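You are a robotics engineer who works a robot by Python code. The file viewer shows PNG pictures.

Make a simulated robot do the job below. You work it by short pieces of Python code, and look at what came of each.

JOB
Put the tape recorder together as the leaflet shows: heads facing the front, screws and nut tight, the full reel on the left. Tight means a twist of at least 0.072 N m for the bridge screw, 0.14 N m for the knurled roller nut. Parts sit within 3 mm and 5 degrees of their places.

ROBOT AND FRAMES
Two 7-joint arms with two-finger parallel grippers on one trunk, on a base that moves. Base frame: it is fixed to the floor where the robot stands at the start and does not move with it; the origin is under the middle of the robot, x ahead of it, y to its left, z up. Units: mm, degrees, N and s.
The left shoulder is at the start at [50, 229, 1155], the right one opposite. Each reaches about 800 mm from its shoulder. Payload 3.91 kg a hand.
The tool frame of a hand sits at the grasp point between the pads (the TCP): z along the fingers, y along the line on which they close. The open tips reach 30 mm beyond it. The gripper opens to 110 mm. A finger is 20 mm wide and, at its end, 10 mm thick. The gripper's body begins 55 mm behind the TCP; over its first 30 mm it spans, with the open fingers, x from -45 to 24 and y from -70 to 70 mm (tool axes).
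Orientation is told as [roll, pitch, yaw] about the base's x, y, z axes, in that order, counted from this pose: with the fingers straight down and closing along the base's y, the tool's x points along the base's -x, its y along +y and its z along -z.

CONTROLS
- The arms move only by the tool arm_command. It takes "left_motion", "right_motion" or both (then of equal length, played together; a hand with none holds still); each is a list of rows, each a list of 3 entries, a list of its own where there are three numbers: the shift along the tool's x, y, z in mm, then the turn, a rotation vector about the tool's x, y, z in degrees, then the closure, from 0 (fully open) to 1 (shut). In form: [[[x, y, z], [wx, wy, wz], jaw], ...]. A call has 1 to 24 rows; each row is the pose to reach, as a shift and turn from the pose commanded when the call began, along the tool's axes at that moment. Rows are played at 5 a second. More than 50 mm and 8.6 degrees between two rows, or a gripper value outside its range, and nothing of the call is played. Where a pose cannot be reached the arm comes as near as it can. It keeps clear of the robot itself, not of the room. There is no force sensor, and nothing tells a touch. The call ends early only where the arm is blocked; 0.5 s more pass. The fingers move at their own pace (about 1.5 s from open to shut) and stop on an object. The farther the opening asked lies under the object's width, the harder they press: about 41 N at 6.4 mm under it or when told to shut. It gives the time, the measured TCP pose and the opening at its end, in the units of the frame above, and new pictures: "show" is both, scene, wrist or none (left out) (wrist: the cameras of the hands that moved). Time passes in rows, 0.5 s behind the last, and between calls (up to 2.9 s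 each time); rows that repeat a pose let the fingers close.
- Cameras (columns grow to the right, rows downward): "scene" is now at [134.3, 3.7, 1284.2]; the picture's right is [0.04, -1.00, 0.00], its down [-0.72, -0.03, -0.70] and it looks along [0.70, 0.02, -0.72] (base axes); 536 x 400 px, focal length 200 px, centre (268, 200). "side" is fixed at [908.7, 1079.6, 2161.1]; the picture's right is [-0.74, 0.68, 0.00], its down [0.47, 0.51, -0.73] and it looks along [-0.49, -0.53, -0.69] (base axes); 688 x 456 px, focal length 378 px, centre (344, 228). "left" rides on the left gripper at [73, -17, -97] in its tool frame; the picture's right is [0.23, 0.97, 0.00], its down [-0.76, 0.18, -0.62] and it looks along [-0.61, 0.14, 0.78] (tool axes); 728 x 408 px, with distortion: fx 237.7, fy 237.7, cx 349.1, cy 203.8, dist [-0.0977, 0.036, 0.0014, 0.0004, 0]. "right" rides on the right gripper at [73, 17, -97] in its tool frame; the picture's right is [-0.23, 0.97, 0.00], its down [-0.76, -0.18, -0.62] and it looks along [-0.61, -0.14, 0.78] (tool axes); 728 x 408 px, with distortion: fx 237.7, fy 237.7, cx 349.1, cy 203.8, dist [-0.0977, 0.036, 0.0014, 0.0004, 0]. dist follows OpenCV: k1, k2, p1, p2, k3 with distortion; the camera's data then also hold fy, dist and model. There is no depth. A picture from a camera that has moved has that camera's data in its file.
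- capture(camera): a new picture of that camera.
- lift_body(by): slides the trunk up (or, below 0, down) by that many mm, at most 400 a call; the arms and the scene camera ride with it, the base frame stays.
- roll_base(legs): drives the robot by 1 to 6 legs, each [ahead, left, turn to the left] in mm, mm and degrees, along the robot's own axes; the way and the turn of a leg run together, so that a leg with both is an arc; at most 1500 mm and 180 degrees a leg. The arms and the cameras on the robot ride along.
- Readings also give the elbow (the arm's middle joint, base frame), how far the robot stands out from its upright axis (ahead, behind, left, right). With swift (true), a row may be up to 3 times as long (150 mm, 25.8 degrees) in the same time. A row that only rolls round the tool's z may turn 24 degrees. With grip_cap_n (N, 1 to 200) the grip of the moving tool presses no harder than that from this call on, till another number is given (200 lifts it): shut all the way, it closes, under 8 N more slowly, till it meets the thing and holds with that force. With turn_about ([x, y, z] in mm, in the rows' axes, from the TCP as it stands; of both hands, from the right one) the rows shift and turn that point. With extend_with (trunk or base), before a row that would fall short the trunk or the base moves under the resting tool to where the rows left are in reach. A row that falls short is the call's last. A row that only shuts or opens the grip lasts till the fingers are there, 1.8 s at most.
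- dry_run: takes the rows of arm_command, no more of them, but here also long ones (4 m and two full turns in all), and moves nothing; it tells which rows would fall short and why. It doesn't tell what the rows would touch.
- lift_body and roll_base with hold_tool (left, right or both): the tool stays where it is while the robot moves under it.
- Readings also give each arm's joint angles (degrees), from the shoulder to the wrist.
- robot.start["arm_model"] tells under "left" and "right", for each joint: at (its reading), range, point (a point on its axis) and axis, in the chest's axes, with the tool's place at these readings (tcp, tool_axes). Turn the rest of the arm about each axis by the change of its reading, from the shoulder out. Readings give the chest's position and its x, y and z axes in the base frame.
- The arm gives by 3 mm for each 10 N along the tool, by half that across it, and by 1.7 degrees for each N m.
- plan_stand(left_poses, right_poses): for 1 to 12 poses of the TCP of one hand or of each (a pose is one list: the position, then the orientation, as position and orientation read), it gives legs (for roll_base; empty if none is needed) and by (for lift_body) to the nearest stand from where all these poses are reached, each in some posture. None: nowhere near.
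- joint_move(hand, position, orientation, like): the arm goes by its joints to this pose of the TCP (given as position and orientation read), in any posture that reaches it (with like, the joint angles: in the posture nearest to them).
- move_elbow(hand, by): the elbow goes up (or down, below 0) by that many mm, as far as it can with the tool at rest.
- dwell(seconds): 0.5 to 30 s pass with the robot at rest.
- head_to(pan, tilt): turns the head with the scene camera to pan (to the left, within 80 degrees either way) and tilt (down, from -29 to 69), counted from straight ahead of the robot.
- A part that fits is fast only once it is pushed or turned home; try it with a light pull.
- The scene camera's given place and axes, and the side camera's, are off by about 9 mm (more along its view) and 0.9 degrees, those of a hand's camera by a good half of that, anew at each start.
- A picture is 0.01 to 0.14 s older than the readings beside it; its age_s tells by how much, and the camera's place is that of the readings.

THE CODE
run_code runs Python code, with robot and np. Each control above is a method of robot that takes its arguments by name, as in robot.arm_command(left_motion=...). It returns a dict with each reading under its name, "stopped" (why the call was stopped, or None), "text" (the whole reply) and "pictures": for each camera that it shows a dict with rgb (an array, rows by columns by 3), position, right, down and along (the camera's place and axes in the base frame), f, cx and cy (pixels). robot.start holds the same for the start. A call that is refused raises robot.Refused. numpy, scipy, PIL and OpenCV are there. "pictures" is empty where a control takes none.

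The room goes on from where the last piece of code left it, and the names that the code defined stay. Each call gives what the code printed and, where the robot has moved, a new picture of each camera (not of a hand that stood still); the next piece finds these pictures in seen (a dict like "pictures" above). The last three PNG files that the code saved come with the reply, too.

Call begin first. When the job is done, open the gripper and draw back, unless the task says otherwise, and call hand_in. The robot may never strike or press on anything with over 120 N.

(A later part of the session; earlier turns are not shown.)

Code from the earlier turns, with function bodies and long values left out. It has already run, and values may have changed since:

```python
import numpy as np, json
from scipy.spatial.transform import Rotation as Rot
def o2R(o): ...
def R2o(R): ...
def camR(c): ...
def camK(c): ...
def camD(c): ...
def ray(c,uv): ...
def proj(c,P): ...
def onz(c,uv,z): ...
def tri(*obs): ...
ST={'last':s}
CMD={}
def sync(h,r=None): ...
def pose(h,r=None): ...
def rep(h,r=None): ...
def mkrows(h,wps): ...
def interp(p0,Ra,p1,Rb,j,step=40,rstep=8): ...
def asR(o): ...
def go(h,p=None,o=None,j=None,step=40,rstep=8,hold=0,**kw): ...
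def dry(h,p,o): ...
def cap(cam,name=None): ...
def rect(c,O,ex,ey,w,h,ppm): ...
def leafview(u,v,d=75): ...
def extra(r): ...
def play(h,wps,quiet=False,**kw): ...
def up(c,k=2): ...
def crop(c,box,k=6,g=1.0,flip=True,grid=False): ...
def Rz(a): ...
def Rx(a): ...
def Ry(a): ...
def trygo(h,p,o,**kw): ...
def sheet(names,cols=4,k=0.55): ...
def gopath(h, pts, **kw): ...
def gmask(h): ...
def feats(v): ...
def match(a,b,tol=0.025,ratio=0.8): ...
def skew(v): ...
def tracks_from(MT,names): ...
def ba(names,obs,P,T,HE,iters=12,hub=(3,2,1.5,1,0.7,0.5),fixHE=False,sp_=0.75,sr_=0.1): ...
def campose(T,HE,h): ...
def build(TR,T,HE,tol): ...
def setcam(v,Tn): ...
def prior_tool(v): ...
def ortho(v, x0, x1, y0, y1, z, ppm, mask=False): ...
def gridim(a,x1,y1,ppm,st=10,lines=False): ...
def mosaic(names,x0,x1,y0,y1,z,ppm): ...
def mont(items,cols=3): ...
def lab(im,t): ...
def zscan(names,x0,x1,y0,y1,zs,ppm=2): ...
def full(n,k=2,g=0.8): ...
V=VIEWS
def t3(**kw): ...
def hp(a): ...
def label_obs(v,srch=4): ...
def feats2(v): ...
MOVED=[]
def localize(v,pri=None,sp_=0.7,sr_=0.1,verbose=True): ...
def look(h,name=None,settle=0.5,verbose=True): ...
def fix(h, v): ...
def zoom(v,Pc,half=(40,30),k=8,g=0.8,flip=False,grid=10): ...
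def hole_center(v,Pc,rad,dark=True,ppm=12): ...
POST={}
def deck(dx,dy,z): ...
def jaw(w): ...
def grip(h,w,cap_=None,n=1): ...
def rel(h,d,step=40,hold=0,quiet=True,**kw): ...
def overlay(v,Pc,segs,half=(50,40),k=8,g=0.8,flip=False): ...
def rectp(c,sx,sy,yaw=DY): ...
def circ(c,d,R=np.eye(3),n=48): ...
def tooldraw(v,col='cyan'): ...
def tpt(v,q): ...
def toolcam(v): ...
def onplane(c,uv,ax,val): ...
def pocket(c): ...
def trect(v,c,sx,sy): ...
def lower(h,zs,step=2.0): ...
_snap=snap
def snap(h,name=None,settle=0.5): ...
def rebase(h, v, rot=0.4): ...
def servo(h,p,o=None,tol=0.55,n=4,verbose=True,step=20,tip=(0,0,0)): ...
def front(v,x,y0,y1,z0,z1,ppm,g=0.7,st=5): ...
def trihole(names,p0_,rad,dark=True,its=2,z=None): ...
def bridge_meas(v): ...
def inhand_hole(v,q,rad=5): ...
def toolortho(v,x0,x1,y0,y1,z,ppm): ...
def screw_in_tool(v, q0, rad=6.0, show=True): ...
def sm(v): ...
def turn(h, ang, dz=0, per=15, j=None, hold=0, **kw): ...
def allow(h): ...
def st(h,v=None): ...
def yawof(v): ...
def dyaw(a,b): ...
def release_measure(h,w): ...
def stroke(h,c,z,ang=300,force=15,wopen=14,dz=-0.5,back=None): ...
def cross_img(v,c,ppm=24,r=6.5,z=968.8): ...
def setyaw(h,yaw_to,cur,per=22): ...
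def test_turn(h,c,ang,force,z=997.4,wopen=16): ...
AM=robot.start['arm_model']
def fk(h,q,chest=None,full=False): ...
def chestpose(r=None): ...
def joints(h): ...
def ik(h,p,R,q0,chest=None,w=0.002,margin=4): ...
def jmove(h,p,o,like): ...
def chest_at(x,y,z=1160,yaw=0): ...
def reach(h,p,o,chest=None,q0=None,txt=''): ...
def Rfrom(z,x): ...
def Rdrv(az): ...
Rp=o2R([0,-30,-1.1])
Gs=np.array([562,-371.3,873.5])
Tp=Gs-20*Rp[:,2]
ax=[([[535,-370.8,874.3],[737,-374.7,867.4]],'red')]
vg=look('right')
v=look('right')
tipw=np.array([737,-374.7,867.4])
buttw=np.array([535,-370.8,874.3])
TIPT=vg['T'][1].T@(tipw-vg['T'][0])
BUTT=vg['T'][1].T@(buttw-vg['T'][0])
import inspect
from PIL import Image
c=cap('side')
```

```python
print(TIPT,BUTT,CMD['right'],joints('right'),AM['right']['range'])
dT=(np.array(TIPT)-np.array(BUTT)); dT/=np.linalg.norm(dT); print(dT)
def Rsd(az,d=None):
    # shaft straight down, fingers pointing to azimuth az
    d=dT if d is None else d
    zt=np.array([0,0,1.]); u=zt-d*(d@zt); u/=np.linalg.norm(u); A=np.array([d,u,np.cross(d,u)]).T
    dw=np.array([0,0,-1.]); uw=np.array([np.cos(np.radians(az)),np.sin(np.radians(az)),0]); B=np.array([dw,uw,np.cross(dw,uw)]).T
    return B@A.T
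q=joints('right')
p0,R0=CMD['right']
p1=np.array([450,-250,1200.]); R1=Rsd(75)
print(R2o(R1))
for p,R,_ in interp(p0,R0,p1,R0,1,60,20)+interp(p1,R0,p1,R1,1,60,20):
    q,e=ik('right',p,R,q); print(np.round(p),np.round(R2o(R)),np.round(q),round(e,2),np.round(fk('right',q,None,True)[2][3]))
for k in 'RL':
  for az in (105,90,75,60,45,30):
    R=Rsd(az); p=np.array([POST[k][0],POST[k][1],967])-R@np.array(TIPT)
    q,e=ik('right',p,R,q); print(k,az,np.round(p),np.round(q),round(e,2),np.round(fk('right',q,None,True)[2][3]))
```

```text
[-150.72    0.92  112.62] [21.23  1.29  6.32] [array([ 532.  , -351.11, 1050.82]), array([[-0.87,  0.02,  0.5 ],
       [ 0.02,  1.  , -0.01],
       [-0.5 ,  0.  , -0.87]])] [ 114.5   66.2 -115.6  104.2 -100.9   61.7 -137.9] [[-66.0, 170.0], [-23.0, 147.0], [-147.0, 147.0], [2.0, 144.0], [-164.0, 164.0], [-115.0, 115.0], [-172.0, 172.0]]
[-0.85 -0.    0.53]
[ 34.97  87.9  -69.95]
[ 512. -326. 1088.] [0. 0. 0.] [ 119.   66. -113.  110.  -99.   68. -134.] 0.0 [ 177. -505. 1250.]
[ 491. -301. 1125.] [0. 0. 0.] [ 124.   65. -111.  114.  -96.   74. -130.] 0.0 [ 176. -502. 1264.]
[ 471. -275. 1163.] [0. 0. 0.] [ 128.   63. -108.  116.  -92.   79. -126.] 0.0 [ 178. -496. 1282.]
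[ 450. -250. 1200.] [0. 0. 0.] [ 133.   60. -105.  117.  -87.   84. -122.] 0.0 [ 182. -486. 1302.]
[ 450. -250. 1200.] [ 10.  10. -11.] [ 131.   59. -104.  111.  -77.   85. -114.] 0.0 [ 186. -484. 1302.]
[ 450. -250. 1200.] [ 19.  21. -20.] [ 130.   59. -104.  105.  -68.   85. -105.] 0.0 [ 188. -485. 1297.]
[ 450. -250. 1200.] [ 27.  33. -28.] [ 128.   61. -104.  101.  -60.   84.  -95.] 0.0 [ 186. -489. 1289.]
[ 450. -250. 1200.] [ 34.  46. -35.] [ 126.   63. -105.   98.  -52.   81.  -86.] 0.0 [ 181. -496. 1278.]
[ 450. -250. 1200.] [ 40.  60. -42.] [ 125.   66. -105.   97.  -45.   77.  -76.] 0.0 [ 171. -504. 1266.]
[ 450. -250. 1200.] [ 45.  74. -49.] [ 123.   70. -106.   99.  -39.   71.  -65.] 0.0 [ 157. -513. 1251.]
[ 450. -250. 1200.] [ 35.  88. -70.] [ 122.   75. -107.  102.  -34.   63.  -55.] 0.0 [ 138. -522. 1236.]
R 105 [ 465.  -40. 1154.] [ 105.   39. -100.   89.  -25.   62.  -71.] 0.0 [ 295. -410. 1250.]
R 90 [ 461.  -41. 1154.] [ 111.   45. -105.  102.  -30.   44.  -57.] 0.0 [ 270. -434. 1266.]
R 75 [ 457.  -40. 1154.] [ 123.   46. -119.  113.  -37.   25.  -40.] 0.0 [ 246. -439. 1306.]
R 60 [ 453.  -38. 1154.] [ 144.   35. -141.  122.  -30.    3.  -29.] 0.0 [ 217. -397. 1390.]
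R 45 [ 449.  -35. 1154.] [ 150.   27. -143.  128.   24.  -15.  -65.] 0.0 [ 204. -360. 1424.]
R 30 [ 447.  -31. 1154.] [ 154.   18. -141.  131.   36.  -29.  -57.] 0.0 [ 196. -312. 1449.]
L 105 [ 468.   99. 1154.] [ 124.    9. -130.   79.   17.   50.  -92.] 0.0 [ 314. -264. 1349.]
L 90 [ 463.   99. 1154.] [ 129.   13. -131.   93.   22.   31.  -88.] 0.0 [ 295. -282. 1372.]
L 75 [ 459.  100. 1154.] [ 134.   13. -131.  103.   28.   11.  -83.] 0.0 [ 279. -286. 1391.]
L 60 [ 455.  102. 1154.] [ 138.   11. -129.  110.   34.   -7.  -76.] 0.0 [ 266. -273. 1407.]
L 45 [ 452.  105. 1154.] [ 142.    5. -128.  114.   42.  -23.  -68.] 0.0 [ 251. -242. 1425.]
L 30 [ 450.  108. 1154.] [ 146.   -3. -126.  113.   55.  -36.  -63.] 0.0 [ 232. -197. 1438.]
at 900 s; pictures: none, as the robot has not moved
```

```python
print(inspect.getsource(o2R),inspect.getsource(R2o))
R0=np.diag([-1.,1,-1]); print(R2o(CMD['right'][1]))
import types
used=set()
def names(co):
    s=set(co.co_names)
    for c_ in co.co_consts:
        if isinstance(c_,types.CodeType): s|=names(c_)
    return s
for n_,f_ in list(globals().items()):
    if isinstance(f_,types.FunctionType) and f_.__globals__ is globals():
        used|={x for x in names(f_.__code__) if x in globals() and not isinstance(globals()[x],(types.FunctionType,types.ModuleType,type))}
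print(sorted(used))
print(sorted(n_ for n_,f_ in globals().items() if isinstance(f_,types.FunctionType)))
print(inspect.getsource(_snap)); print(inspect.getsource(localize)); print(MOVED)
```

```text
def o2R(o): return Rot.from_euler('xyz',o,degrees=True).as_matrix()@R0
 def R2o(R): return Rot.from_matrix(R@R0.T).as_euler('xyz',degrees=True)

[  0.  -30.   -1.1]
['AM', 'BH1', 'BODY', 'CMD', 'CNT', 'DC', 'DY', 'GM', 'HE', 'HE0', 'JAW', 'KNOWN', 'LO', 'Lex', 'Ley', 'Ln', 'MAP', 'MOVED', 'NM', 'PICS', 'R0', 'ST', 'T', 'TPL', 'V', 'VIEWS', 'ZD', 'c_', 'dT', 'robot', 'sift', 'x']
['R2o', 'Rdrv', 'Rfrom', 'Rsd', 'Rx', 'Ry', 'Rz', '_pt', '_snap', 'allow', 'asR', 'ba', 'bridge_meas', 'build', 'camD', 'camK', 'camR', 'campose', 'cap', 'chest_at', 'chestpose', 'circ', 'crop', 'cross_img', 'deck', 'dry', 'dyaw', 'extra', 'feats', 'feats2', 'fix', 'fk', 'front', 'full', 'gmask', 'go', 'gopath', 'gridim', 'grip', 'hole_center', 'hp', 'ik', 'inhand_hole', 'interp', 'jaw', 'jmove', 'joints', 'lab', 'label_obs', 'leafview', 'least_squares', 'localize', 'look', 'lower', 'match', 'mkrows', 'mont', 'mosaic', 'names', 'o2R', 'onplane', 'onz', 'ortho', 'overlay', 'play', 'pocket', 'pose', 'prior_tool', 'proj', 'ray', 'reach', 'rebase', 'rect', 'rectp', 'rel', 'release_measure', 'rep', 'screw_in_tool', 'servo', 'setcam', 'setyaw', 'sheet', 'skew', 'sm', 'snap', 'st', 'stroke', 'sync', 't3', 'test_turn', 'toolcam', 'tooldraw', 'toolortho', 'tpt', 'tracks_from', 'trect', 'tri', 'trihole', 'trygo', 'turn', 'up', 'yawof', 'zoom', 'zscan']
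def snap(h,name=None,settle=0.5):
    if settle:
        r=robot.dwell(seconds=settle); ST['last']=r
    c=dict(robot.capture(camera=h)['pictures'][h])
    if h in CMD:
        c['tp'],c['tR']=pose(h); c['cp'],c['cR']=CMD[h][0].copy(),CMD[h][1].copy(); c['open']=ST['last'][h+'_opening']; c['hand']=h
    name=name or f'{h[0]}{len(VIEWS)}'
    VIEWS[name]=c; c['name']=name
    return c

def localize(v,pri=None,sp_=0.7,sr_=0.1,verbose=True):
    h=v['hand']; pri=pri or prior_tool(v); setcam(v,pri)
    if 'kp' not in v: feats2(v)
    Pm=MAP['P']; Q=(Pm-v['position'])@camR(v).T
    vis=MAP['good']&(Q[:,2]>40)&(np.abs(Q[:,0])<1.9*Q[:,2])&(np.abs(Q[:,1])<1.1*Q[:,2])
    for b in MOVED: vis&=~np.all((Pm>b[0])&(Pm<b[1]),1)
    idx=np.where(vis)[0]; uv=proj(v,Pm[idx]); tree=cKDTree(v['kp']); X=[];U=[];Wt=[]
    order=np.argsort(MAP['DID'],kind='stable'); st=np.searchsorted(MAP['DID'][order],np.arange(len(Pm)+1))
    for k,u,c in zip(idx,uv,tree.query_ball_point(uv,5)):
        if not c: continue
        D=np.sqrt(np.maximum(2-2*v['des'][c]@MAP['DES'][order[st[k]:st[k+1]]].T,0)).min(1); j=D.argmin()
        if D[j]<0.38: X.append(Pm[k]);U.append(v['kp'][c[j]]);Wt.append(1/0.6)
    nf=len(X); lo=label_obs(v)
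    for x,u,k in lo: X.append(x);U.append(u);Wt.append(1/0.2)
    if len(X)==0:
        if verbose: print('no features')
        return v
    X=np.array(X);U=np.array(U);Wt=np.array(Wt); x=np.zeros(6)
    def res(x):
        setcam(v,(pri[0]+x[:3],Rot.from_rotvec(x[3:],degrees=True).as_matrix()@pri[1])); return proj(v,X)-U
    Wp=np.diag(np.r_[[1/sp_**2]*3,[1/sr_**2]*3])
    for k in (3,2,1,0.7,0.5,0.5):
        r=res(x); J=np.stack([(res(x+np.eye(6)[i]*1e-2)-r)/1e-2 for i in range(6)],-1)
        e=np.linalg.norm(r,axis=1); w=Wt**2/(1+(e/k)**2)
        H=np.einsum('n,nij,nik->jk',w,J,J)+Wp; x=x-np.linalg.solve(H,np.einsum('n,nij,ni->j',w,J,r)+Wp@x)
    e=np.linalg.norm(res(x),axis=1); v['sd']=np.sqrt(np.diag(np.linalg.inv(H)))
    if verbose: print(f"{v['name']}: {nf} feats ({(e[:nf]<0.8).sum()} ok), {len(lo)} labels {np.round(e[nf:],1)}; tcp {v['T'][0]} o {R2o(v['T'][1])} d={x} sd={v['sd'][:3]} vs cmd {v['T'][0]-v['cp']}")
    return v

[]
at 900 s; pictures: none, as the robot has not moved
```

```python
PROT={k_:globals()[k_] for k_ in ['R0','DC','DY','ZD','HE','GM','AM','MAP','V','VIEWS','POST']}
def chk():
    for k_,v_ in PROT.items():
        if globals()[k_] is not v_: print('RESTORED',k_); globals()[k_]=v_
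h='right'
go(h,[450,-250,1200],None,quiet=True)
go(h,None,Rsd(90),rstep=6,quiet=True)
Rr=Rsd(90); go(h,np.array([462,-24,1010.])-Rr@np.array(TIPT),Rr,step=30)
print(joints(h),ST['last']['right_elbow'],ST['last']['chest position'])
v=look(h,'t0')
print('tip',tpt(v,TIPT))
Image.fromarray(v['rgb']).resize((1456,816),Image.BICUBIC).save('a.png')
```

```text
right t=907.6 p=[ 461.1  -41.3 1197.5] o=[ -0.3  58.2 -90.1] open=32.0 err=[ 0.35 -0.75  0.08] rerr=[-0.08  0.26  0.09] stop=None
[ 115.7   44.  -104.6   99.1  -27.5   48.1  -54.5] [267.5, -429.0, 1288.6] [1.4, -0.5, 1189.4]
t0: 211 feats (135 ok), 0 labels []; tcp [ 459.7   -40.49 1197.72] o [ -0.22  58.27 -90.01] d=[ 0.43  0.61  0.4   0.   -0.07  0.01] sd=[0.48 0.36 0.45] vs cmd [-1.05  0.06  0.3 ]
tip [ 460.19  -23.96 1010.3 ]
at 908 s; pictures: scene, right, side, a.png
```

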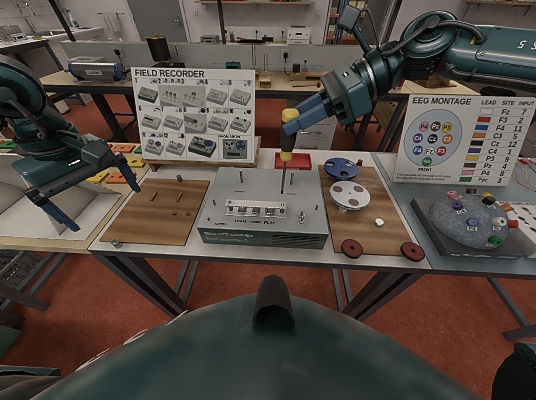

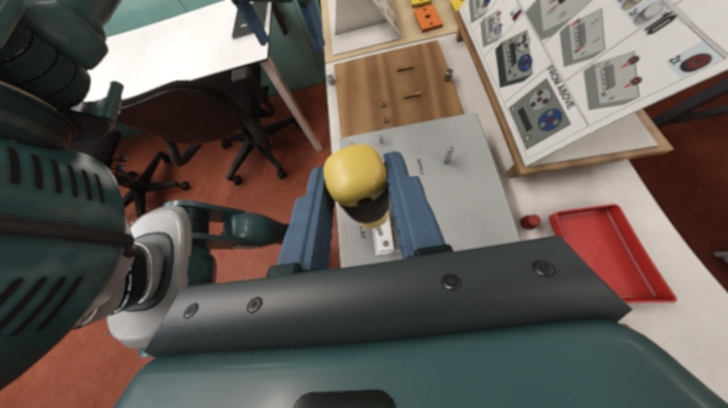

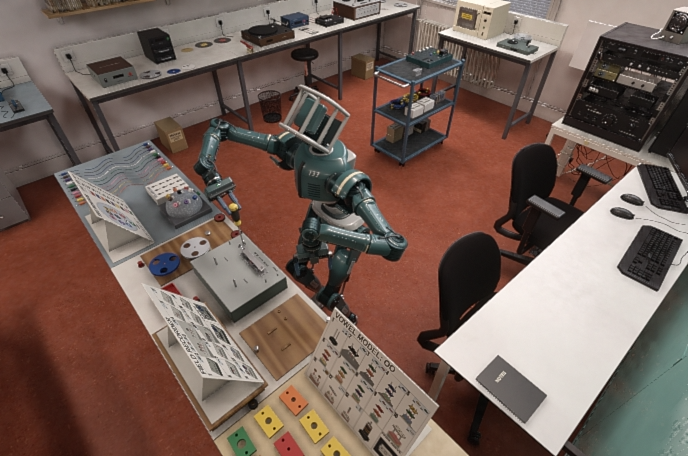

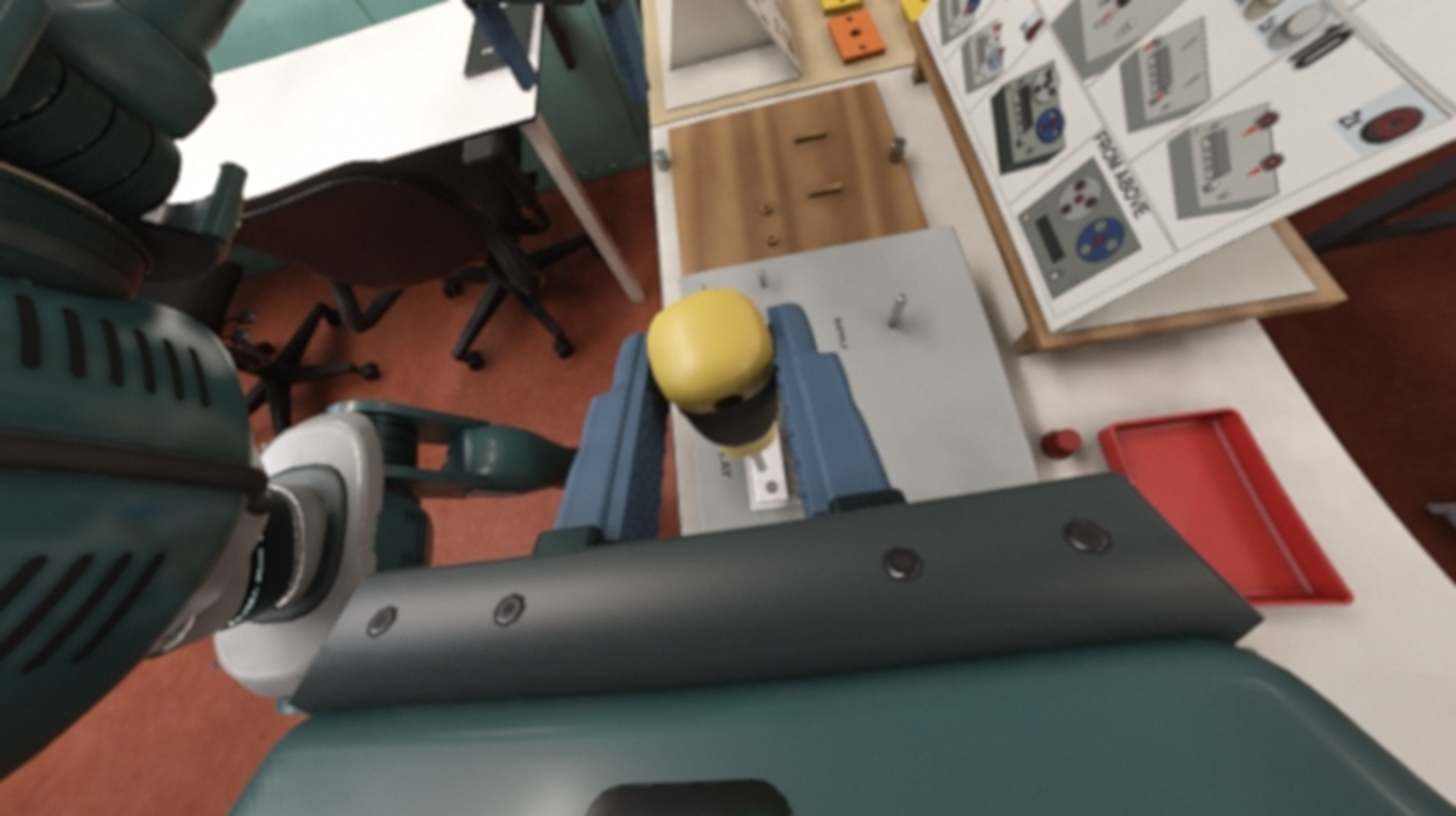

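```python
rel('right',[2,0,-29],step=15)
go('left',[345,200,1040],[0,0,90],j=jaw(20),quiet=True)
go('left',[345,52,1010],[0,0,90],quiet=False)
a=look('left','t1'); r1=look('right','t1r')
go('left',[350,120,1020],[0,0,90],quiet=True)
go('left',[385,120,1020],[0,0,175],quiet=True)
go('left',[389,95,1005],[0,0,175],quiet=False)
b=look('left','t2'); r2=look('right','t2r')
tip=tpt(r2,TIPT); print(tip,tpt(r1,TIPT))
S_=np.array([POST['R'][0],POST['R'][1],968.8])
ims=[overlay(v_,tip,[([tip],'red'),(circ(S_,8),'cyan')],half=(40,40),k=9) for v_ in (a,b,r2)]
mont(ims,3).save('a.png')
```

```text
left t=912.0 p=[ 344.6   52.5 1008.8] o=[-0.1 -0.1 90. ] open=20.1 err=[-0.4  0.5 -1.2] rerr=[ 0.1 -0.1 -0. ] stop=None
t1: 93 feats (82 ok), 10 labels [0.1 0.  0.1 0.  0.  0.1 0.  0.1 0.1 0. ]; tcp [ 343.81   52.17 1009.24] o [-0.04 -0.06 90.06] d=[-0.    0.28  0.02 -0.01  0.06  0.  ] sd=[0.09 0.12 0.2 ] vs cmd [-1.19  0.17 -0.76]
t1r: 148 feats (86 ok), 0 labels []; tcp [ 460.83  -41.36 1169.28] o [ -0.23  58.25 -90.  ] d=[ 0.13 -0.02 -0.13 -0.01 -0.05 -0.09] sd=[0.5  0.41 0.47] vs cmd [-1.92 -0.82  0.86]
left t=917.0 p=[ 389.5   94.2 1005.1] o=[ -0.1  -0.1 175.2] open=20.1 err=[ 0.5 -0.8  0.1] rerr=[0.11 0.09 0.2 ] stop=None
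t2: 82 feats (77 ok), 5 labels [0.1 0.  0.1 0.1 0.2]; tcp [ 389.65   95.43 1005.5 ] o [  0.13   0.02 175.07] d=[ 0.37 -0.24 -0.24 -0.06  0.01 -0.08] sd=[0.11 0.1  0.14] vs cmd [0.65 0.43 0.5 ]
t2r: 158 feats (87 ok), 0 labels []; tcp [ 461.04  -41.21 1169.34] o [ -0.27  58.22 -90.02] d=[ 0.33  0.04 -0.06  0.01 -0.02 -0.08] sd=[0.49 0.41 0.46] vs cmd [-1.71 -0.66  0.92]
[461.45 -24.85 981.9 ] [461.31 -24.9  981.85]
at 918 s; pictures: scene, right, left, side
```

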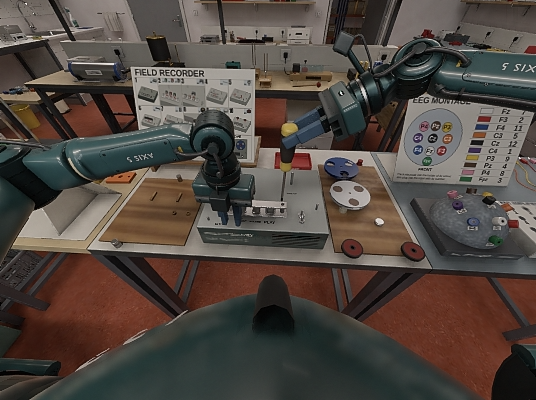

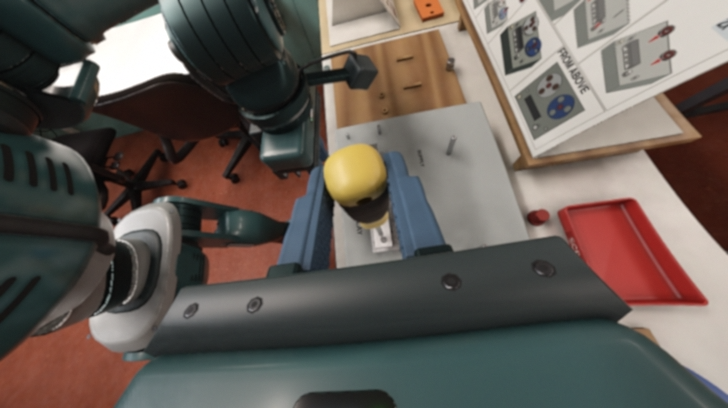

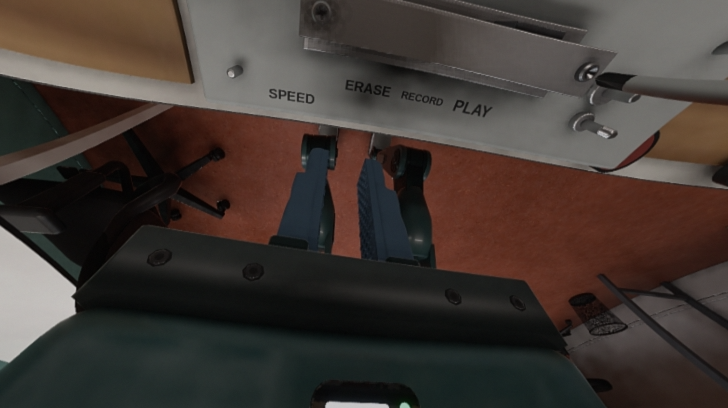

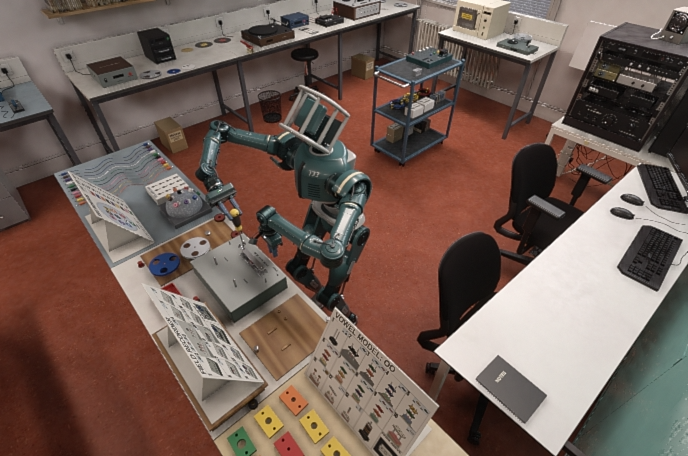

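```python
import os; print(os.getcwd())
mont(ims,3).save('b.png')
```

```text
/workdir/runs/start0
at 918 s; pictures: none, as the robot has not moved
```

View /workdir/runs/start0/b.png

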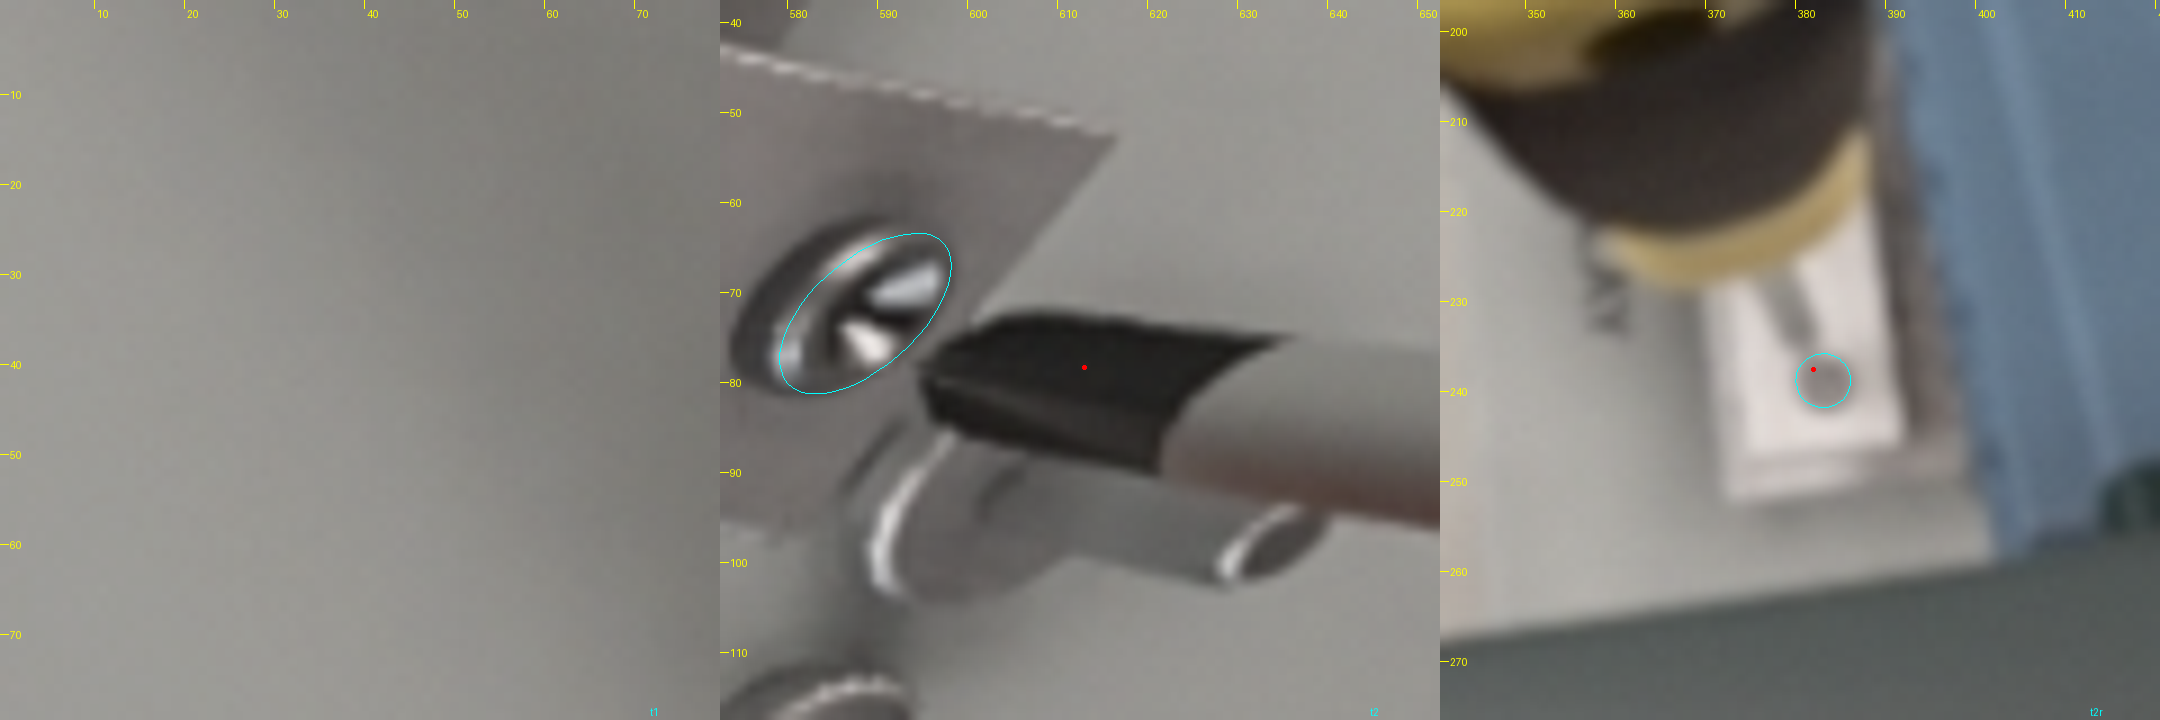

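```python
print(t3(t2=(596,80),t2r=(380.8,234.8)))
go('left',[345,70,1010],[0,0,205],quiet=True)
go('left',[330,5,1005],[0,0,232],quiet=False); print(joints('left'))
c3=look('left','t3_'); r3=look('right','t3r')
tip=tpt(r3,TIPT); print(tip)
ims=[overlay(v_,tip,[([tip],'red'),(circ(S_,8),'cyan')],half=(40,40),k=9) for v_ in (c3,r3)]
mont(ims,2).save('a.png')
```

```text
(array([460.09, -20.49, 979.07]), array([0.29, 0.29]))
left t=920.3 p=[ 331.     4.3 1006.4] o=[  -0.3    0.1 -128. ] open=20.1 err=[ 1.  -0.7  1.4] rerr=[0.26 0.17 0.  ] stop=None
[ 81.6  16.8 -80.7 115.2 -94.2  99.7 149.3]
t3_: 38 feats (27 ok), 5 labels [0.  0.  0.1 0.  0. ]; tcp [ 331.11    4.19 1006.74] o [  -0.17   -0.05 -128.39] d=[ 0.2  -0.22 -0.27  0.06  0.04 -0.04] sd=[0.11 0.15 0.26] vs cmd [ 1.11 -0.81  1.74]
t3r: 161 feats (93 ok), 0 labels []; tcp [ 461.05  -41.43 1169.18] o [ -0.25  58.26 -90.  ] d=[-0.11  0.26  0.12  0.05 -0.03 -0.07] sd=[0.48 0.38 0.46] vs cmd [-1.7  -0.88  0.76]
[461.47 -24.93 981.75]
at 921 s; pictures: scene, left, side, a.png
```

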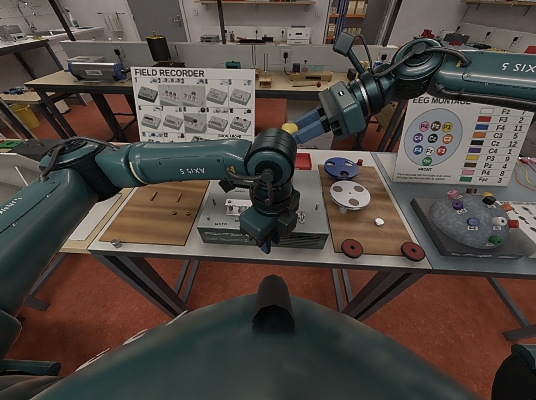

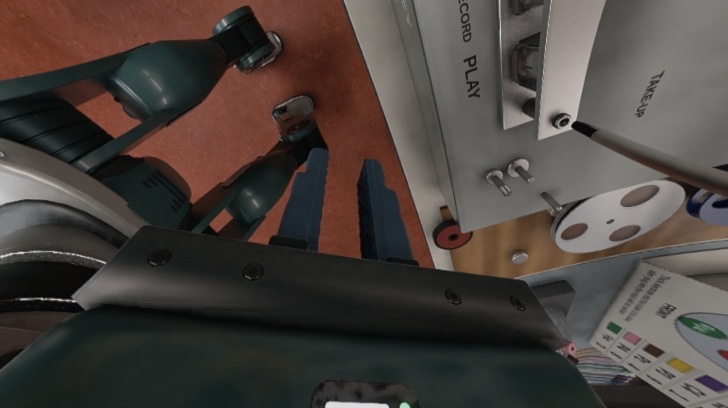

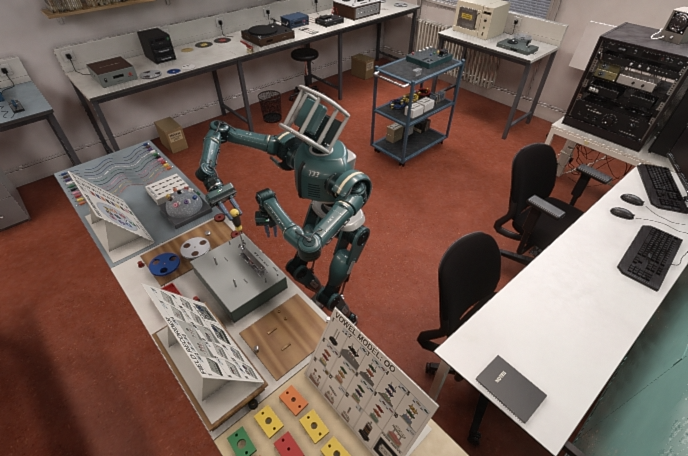

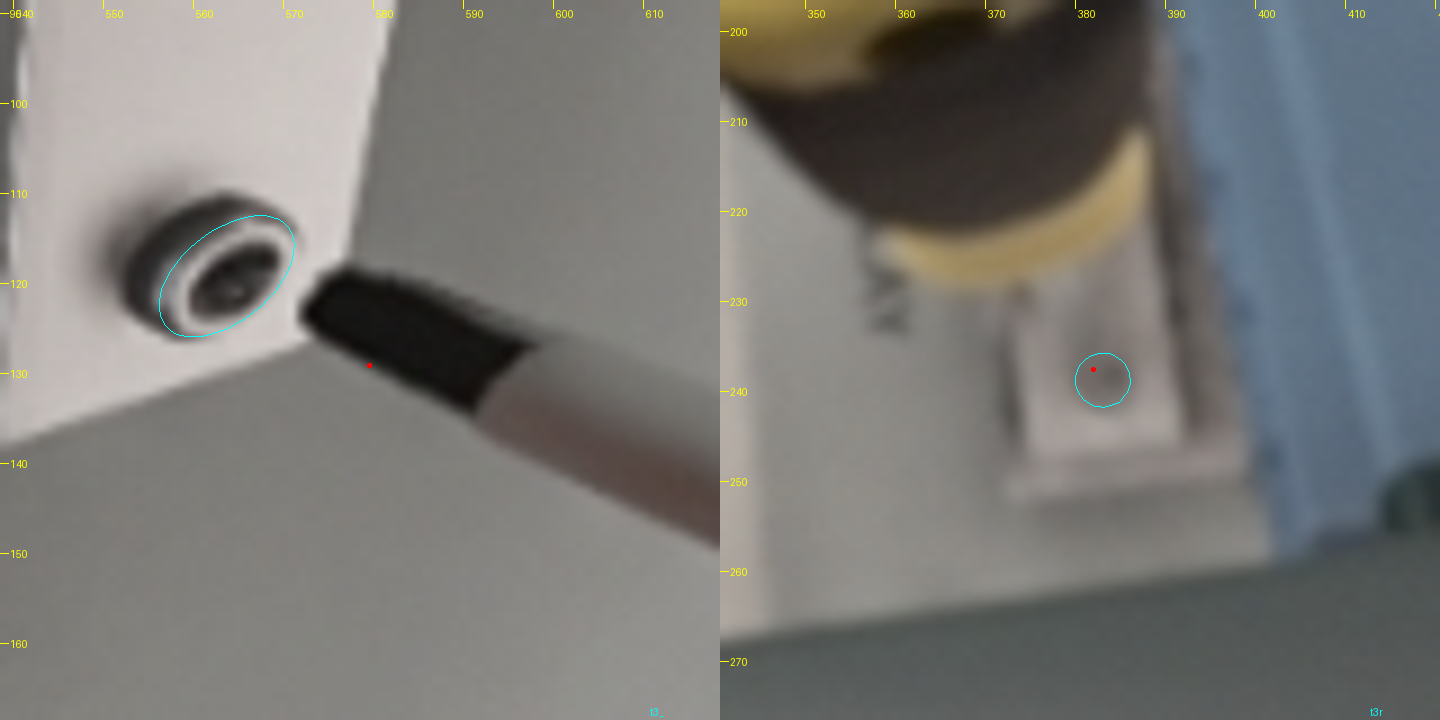

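View /workdir/runs/start0/a.png

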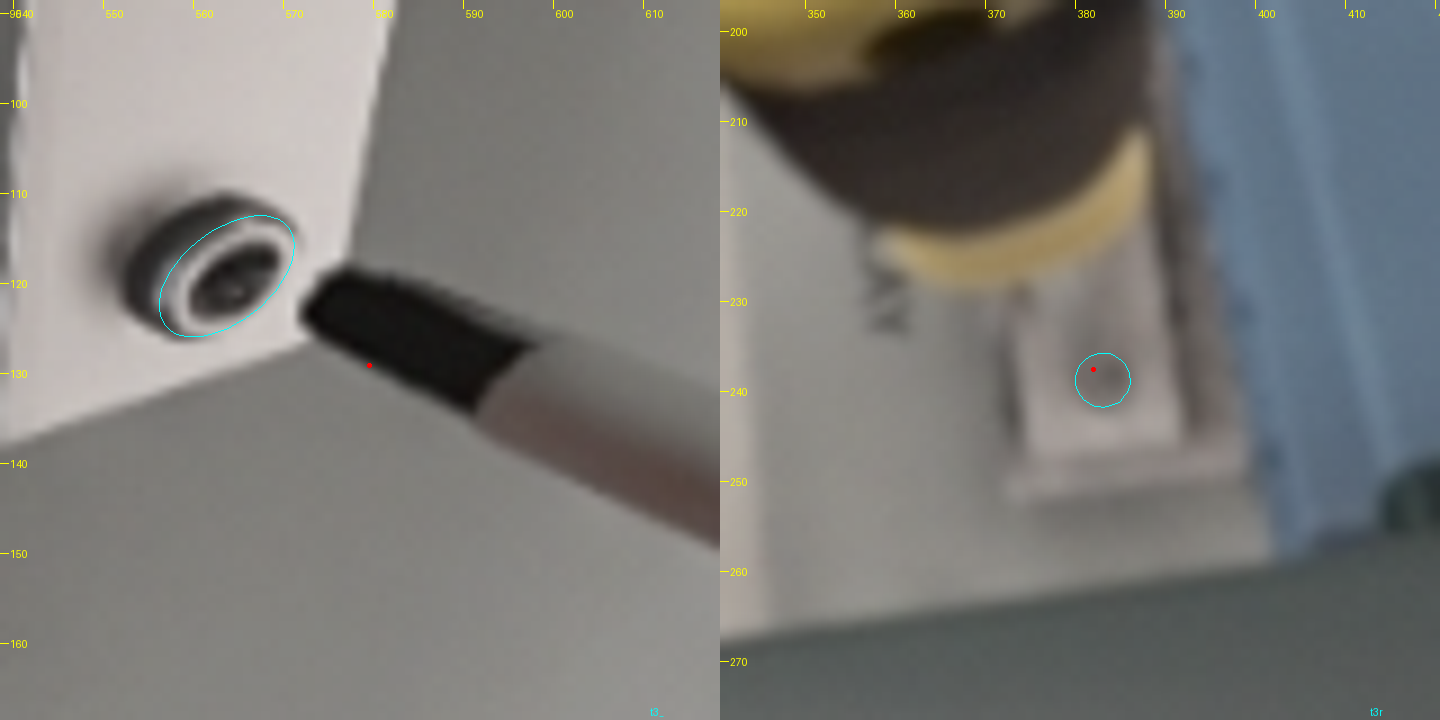

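```python
A_,e=t3(t2=(597.8,80.3),t3_=(575.3,121.3)); print(A_,e)
B_,e=t3(t2=(628.8,82.7),t3_=(594.8,130.8)); print(B_,e)
print(t3(t2=(597.8,80.3),t3_=(575.3,121.3),t2r=(380.8,234.8)))
def shaftov(v_,P_,half=(70,50),k=6,d=5.2):
    segs=[([P_],'red'),(circ(S_,8),'cyan')]
    for dz,dd in ((0,3),(11,d),(30,d),(50,d)): segs.append((circ(P_+[0,0,dz],dd),'yellow'))
    return overlay(v_,P_+[0,0,25],segs,half=half,k=k)
mont([shaftov(V[n],A_) for n in ('t2','t3_')],2).save('c.png')
```

```text
[459.82 -20.06 980.36] [0.07 0.07]
[460.78 -21.55 992.04] [0.31 0.31]
(array([460.15, -20.56, 979.81]), array([0.35, 0.17, 0.28]))
at 921 s; pictures: c.png
```

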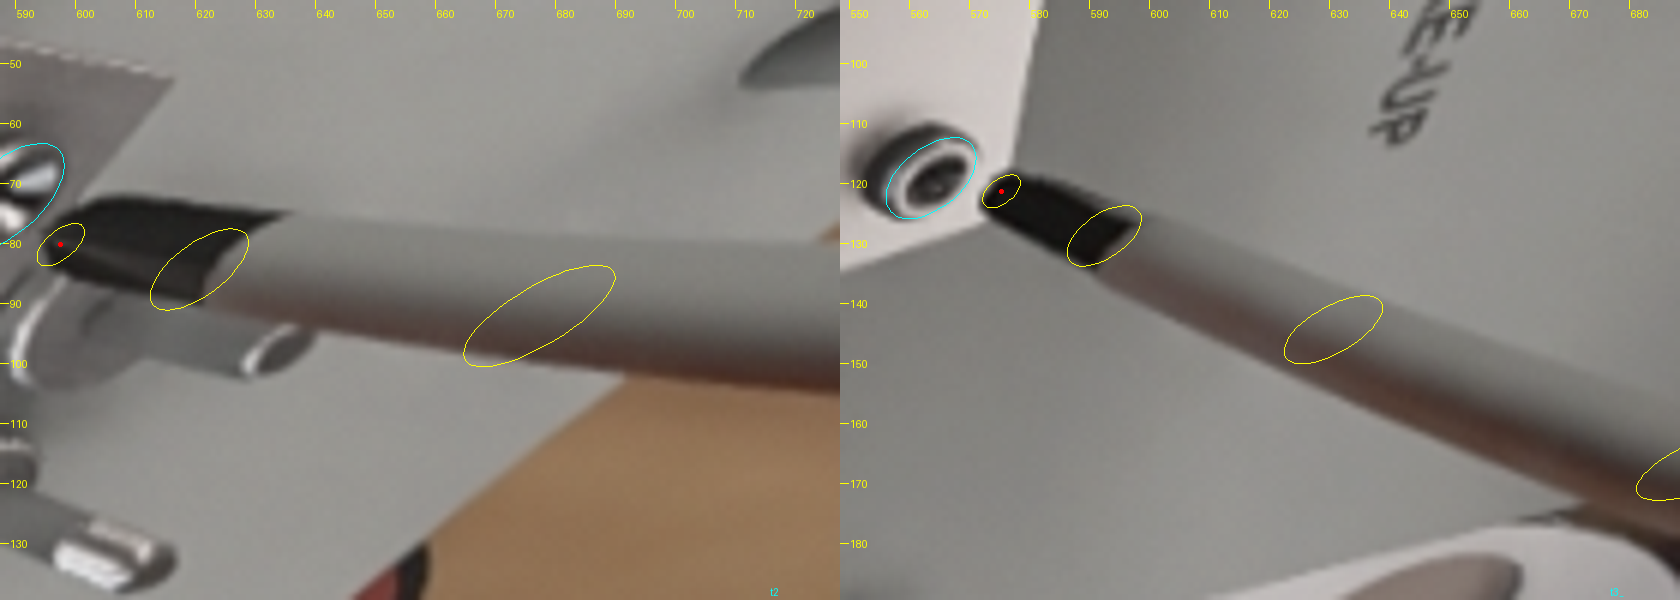

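```python
def planefit(v_,pts):
    D=np.array([ray(v_,u)[1] for u in pts]); n=np.linalg.svd(D)[2][-1]; return n,n@np.array(v_['position'])
n1,d1=planefit(V['t2'],[(610,80),(628.8,83),(640,84.7),(690,90),(720,92.3)])
n2,d2=planefit(V['t3_'],[(583,125),(594.8,130.6),(610,136.7),(640,149.2),(670,161)])
def atz(z): 
    xy=np.linalg.solve(np.array([n1[:2],n2[:2]]),[d1-n1[2]*z,d2-n2[2]*z]); return np.r_[xy,z]
for z in (979,992,1010,1030,1100,1180): print(atz(z))
print('butt',tpt(r3,BUTT))
tipw=atz(979.3)
mont([shaftov(V[n],tipw,d=6) for n in ('t2','t3_')],2).save('c.png')
```

```text
[460.75 -20.94 979.  ]
[460.75 -21.16 992.  ]
[ 460.75  -21.46 1010.  ]
[ 460.76  -21.79 1030.  ]
[ 460.77  -22.97 1100.  ]
[ 460.78  -24.32 1180.  ]
butt [ 462.32  -24.88 1183.9 ]
at 921 s; pictures: c.png
```

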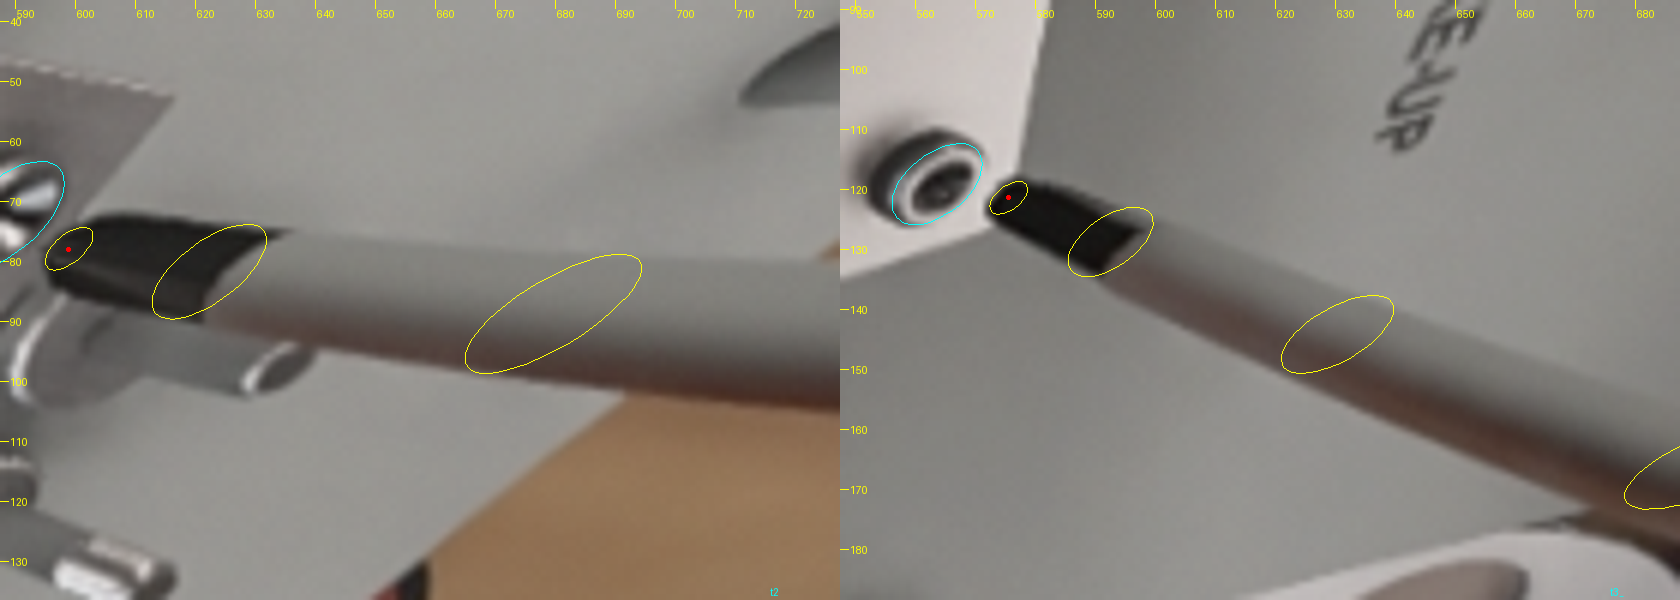

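```python
pT=np.mean([V[n]['T'][0] for n in ('t1r','t2r','t3r')],0); RT=Rot.from_matrix([V[n]['T'][1] for n in ('t1r','t2r','t3r')]).mean().as_matrix()
TIPT=RT.T@(np.array([460.7,-20.95,979.2])-pT); 
dT=RT.T@(np.array([460.7,-20.95,979.2])-np.array([461.6,-24.6,1183.9])); dT/=np.linalg.norm(dT); print(TIPT,dT)
def sdview(k,half=(30,24),kk=12,name=None):
    S=np.array([POST[k][0],POST[k][1],968.6])
    r_=look('right',verbose=False); l_=look('left',verbose=False); t_=tpt(r_,TIPT); d_=r_['T'][1]@dT
    print(r_['name'],l_['name'],'tip',t_,'off',t_-S,'dir',np.degrees(d_[:2]),'cmd tip',CMD['right'][0]+CMD['right'][1]@TIPT,'open',r_['open'])
    segs=[([t_],'red'),(circ(S,8),'cyan'),(circ(t_-d_*13,6),'yellow')]
    return overlay(l_,S+[0,0,6],segs,half=half,k=kk),r_,l_
v=servo('right',[POST['R'][0],POST['R'][1],971.5],Rsd(100),tol=0.5,n=4,tip=TIPT,step=10)
im,r_,l_=sdview('R'); im.save('a.png')
```

```text
[-150.88    0.23  117.36] [-0.84 -0.    0.54]
 r1221 err [-2.26 -1.12 -0.11] rerr [-0.27  0.34  0.01] sd [0.51 0.44 0.5 ] open 32.0
 r1222 err [-0.14 -0.25  0.58] rerr [-0.25  0.34 -0.  ] sd [0.51 0.44 0.5 ] open 32.0
r1223 l1224 tip [462.03 -24.52 972.16] off [-0.   -0.35  3.56] dir [-0.34 -0.27] cmd tip [463.03 -23.58 972.13] open 32.0
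at 925 s; pictures: scene, right, side, a.png
```

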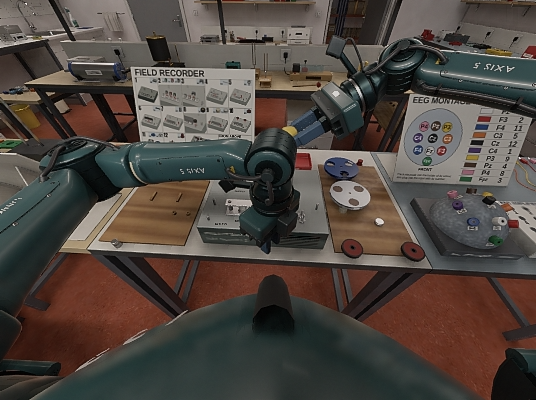

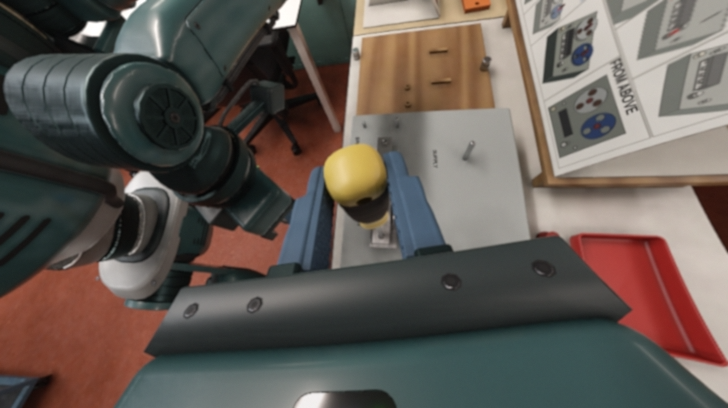

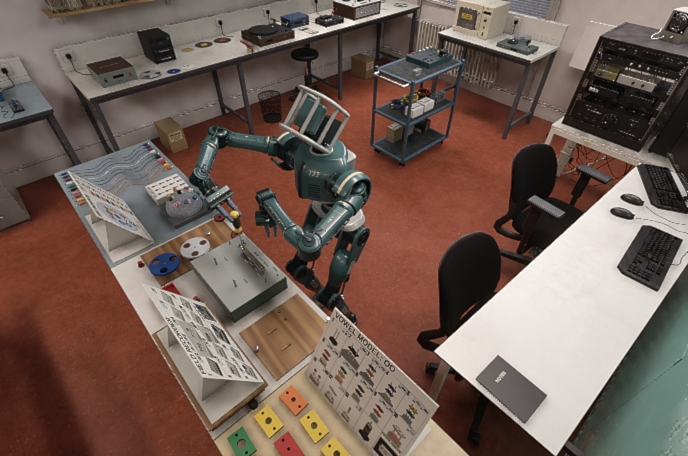

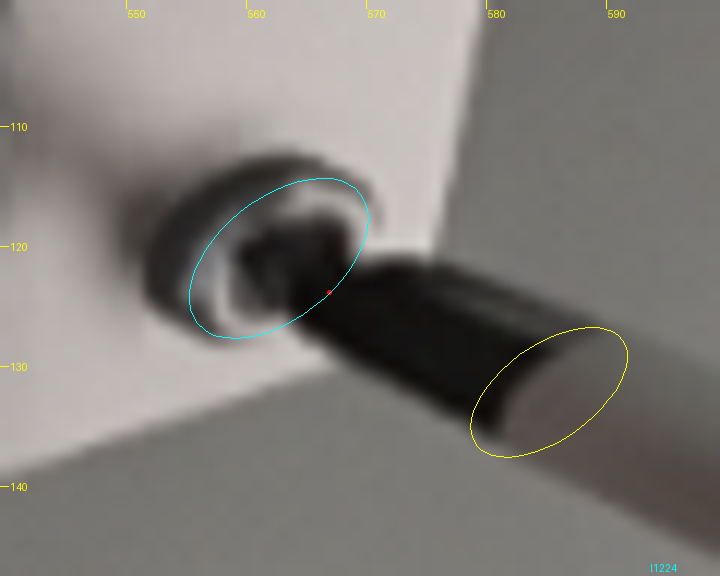

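```python
ims=[]
for dz in (-3,-2,-1,-1,-1):
    rel('right',[0,0,dz],step=1.5); im,r_,l_=sdview('R',kk=10); ims.append(im)
mont(ims,3).save('a.png')
```

```text
r1225 l1226 tip [462.18 -24.68 968.83] off [ 0.14 -0.51  0.23] dir [-0.36 -0.26] cmd tip [463.03 -23.58 969.13] open 32.0
r1227 l1228 tip [462.46 -24.78 968.75] off [ 0.43 -0.61  0.15] dir [-0.3  -0.29] cmd tip [463.03 -23.58 967.13] open 32.0
r1229 l1230 tip [462.23 -24.19 968.4 ] off [ 0.2  -0.03 -0.2 ] dir [-0.2  -0.12] cmd tip [463.03 -23.58 966.13] open 32.0
r1231 l1232 tip [461.99 -24.18 968.94] off [-0.05 -0.01  0.34] dir [-0.44 -0.28] cmd tip [463.03 -23.58 965.13] open 32.0
r1233 l1234 tip [462.11 -23.39 968.66] off [0.07 0.77 0.06] dir [-0.45 -0.  ] cmd tip [463.03 -23.58 964.13] open 32.1
at 932 s; pictures: scene, right, side, a.png
```

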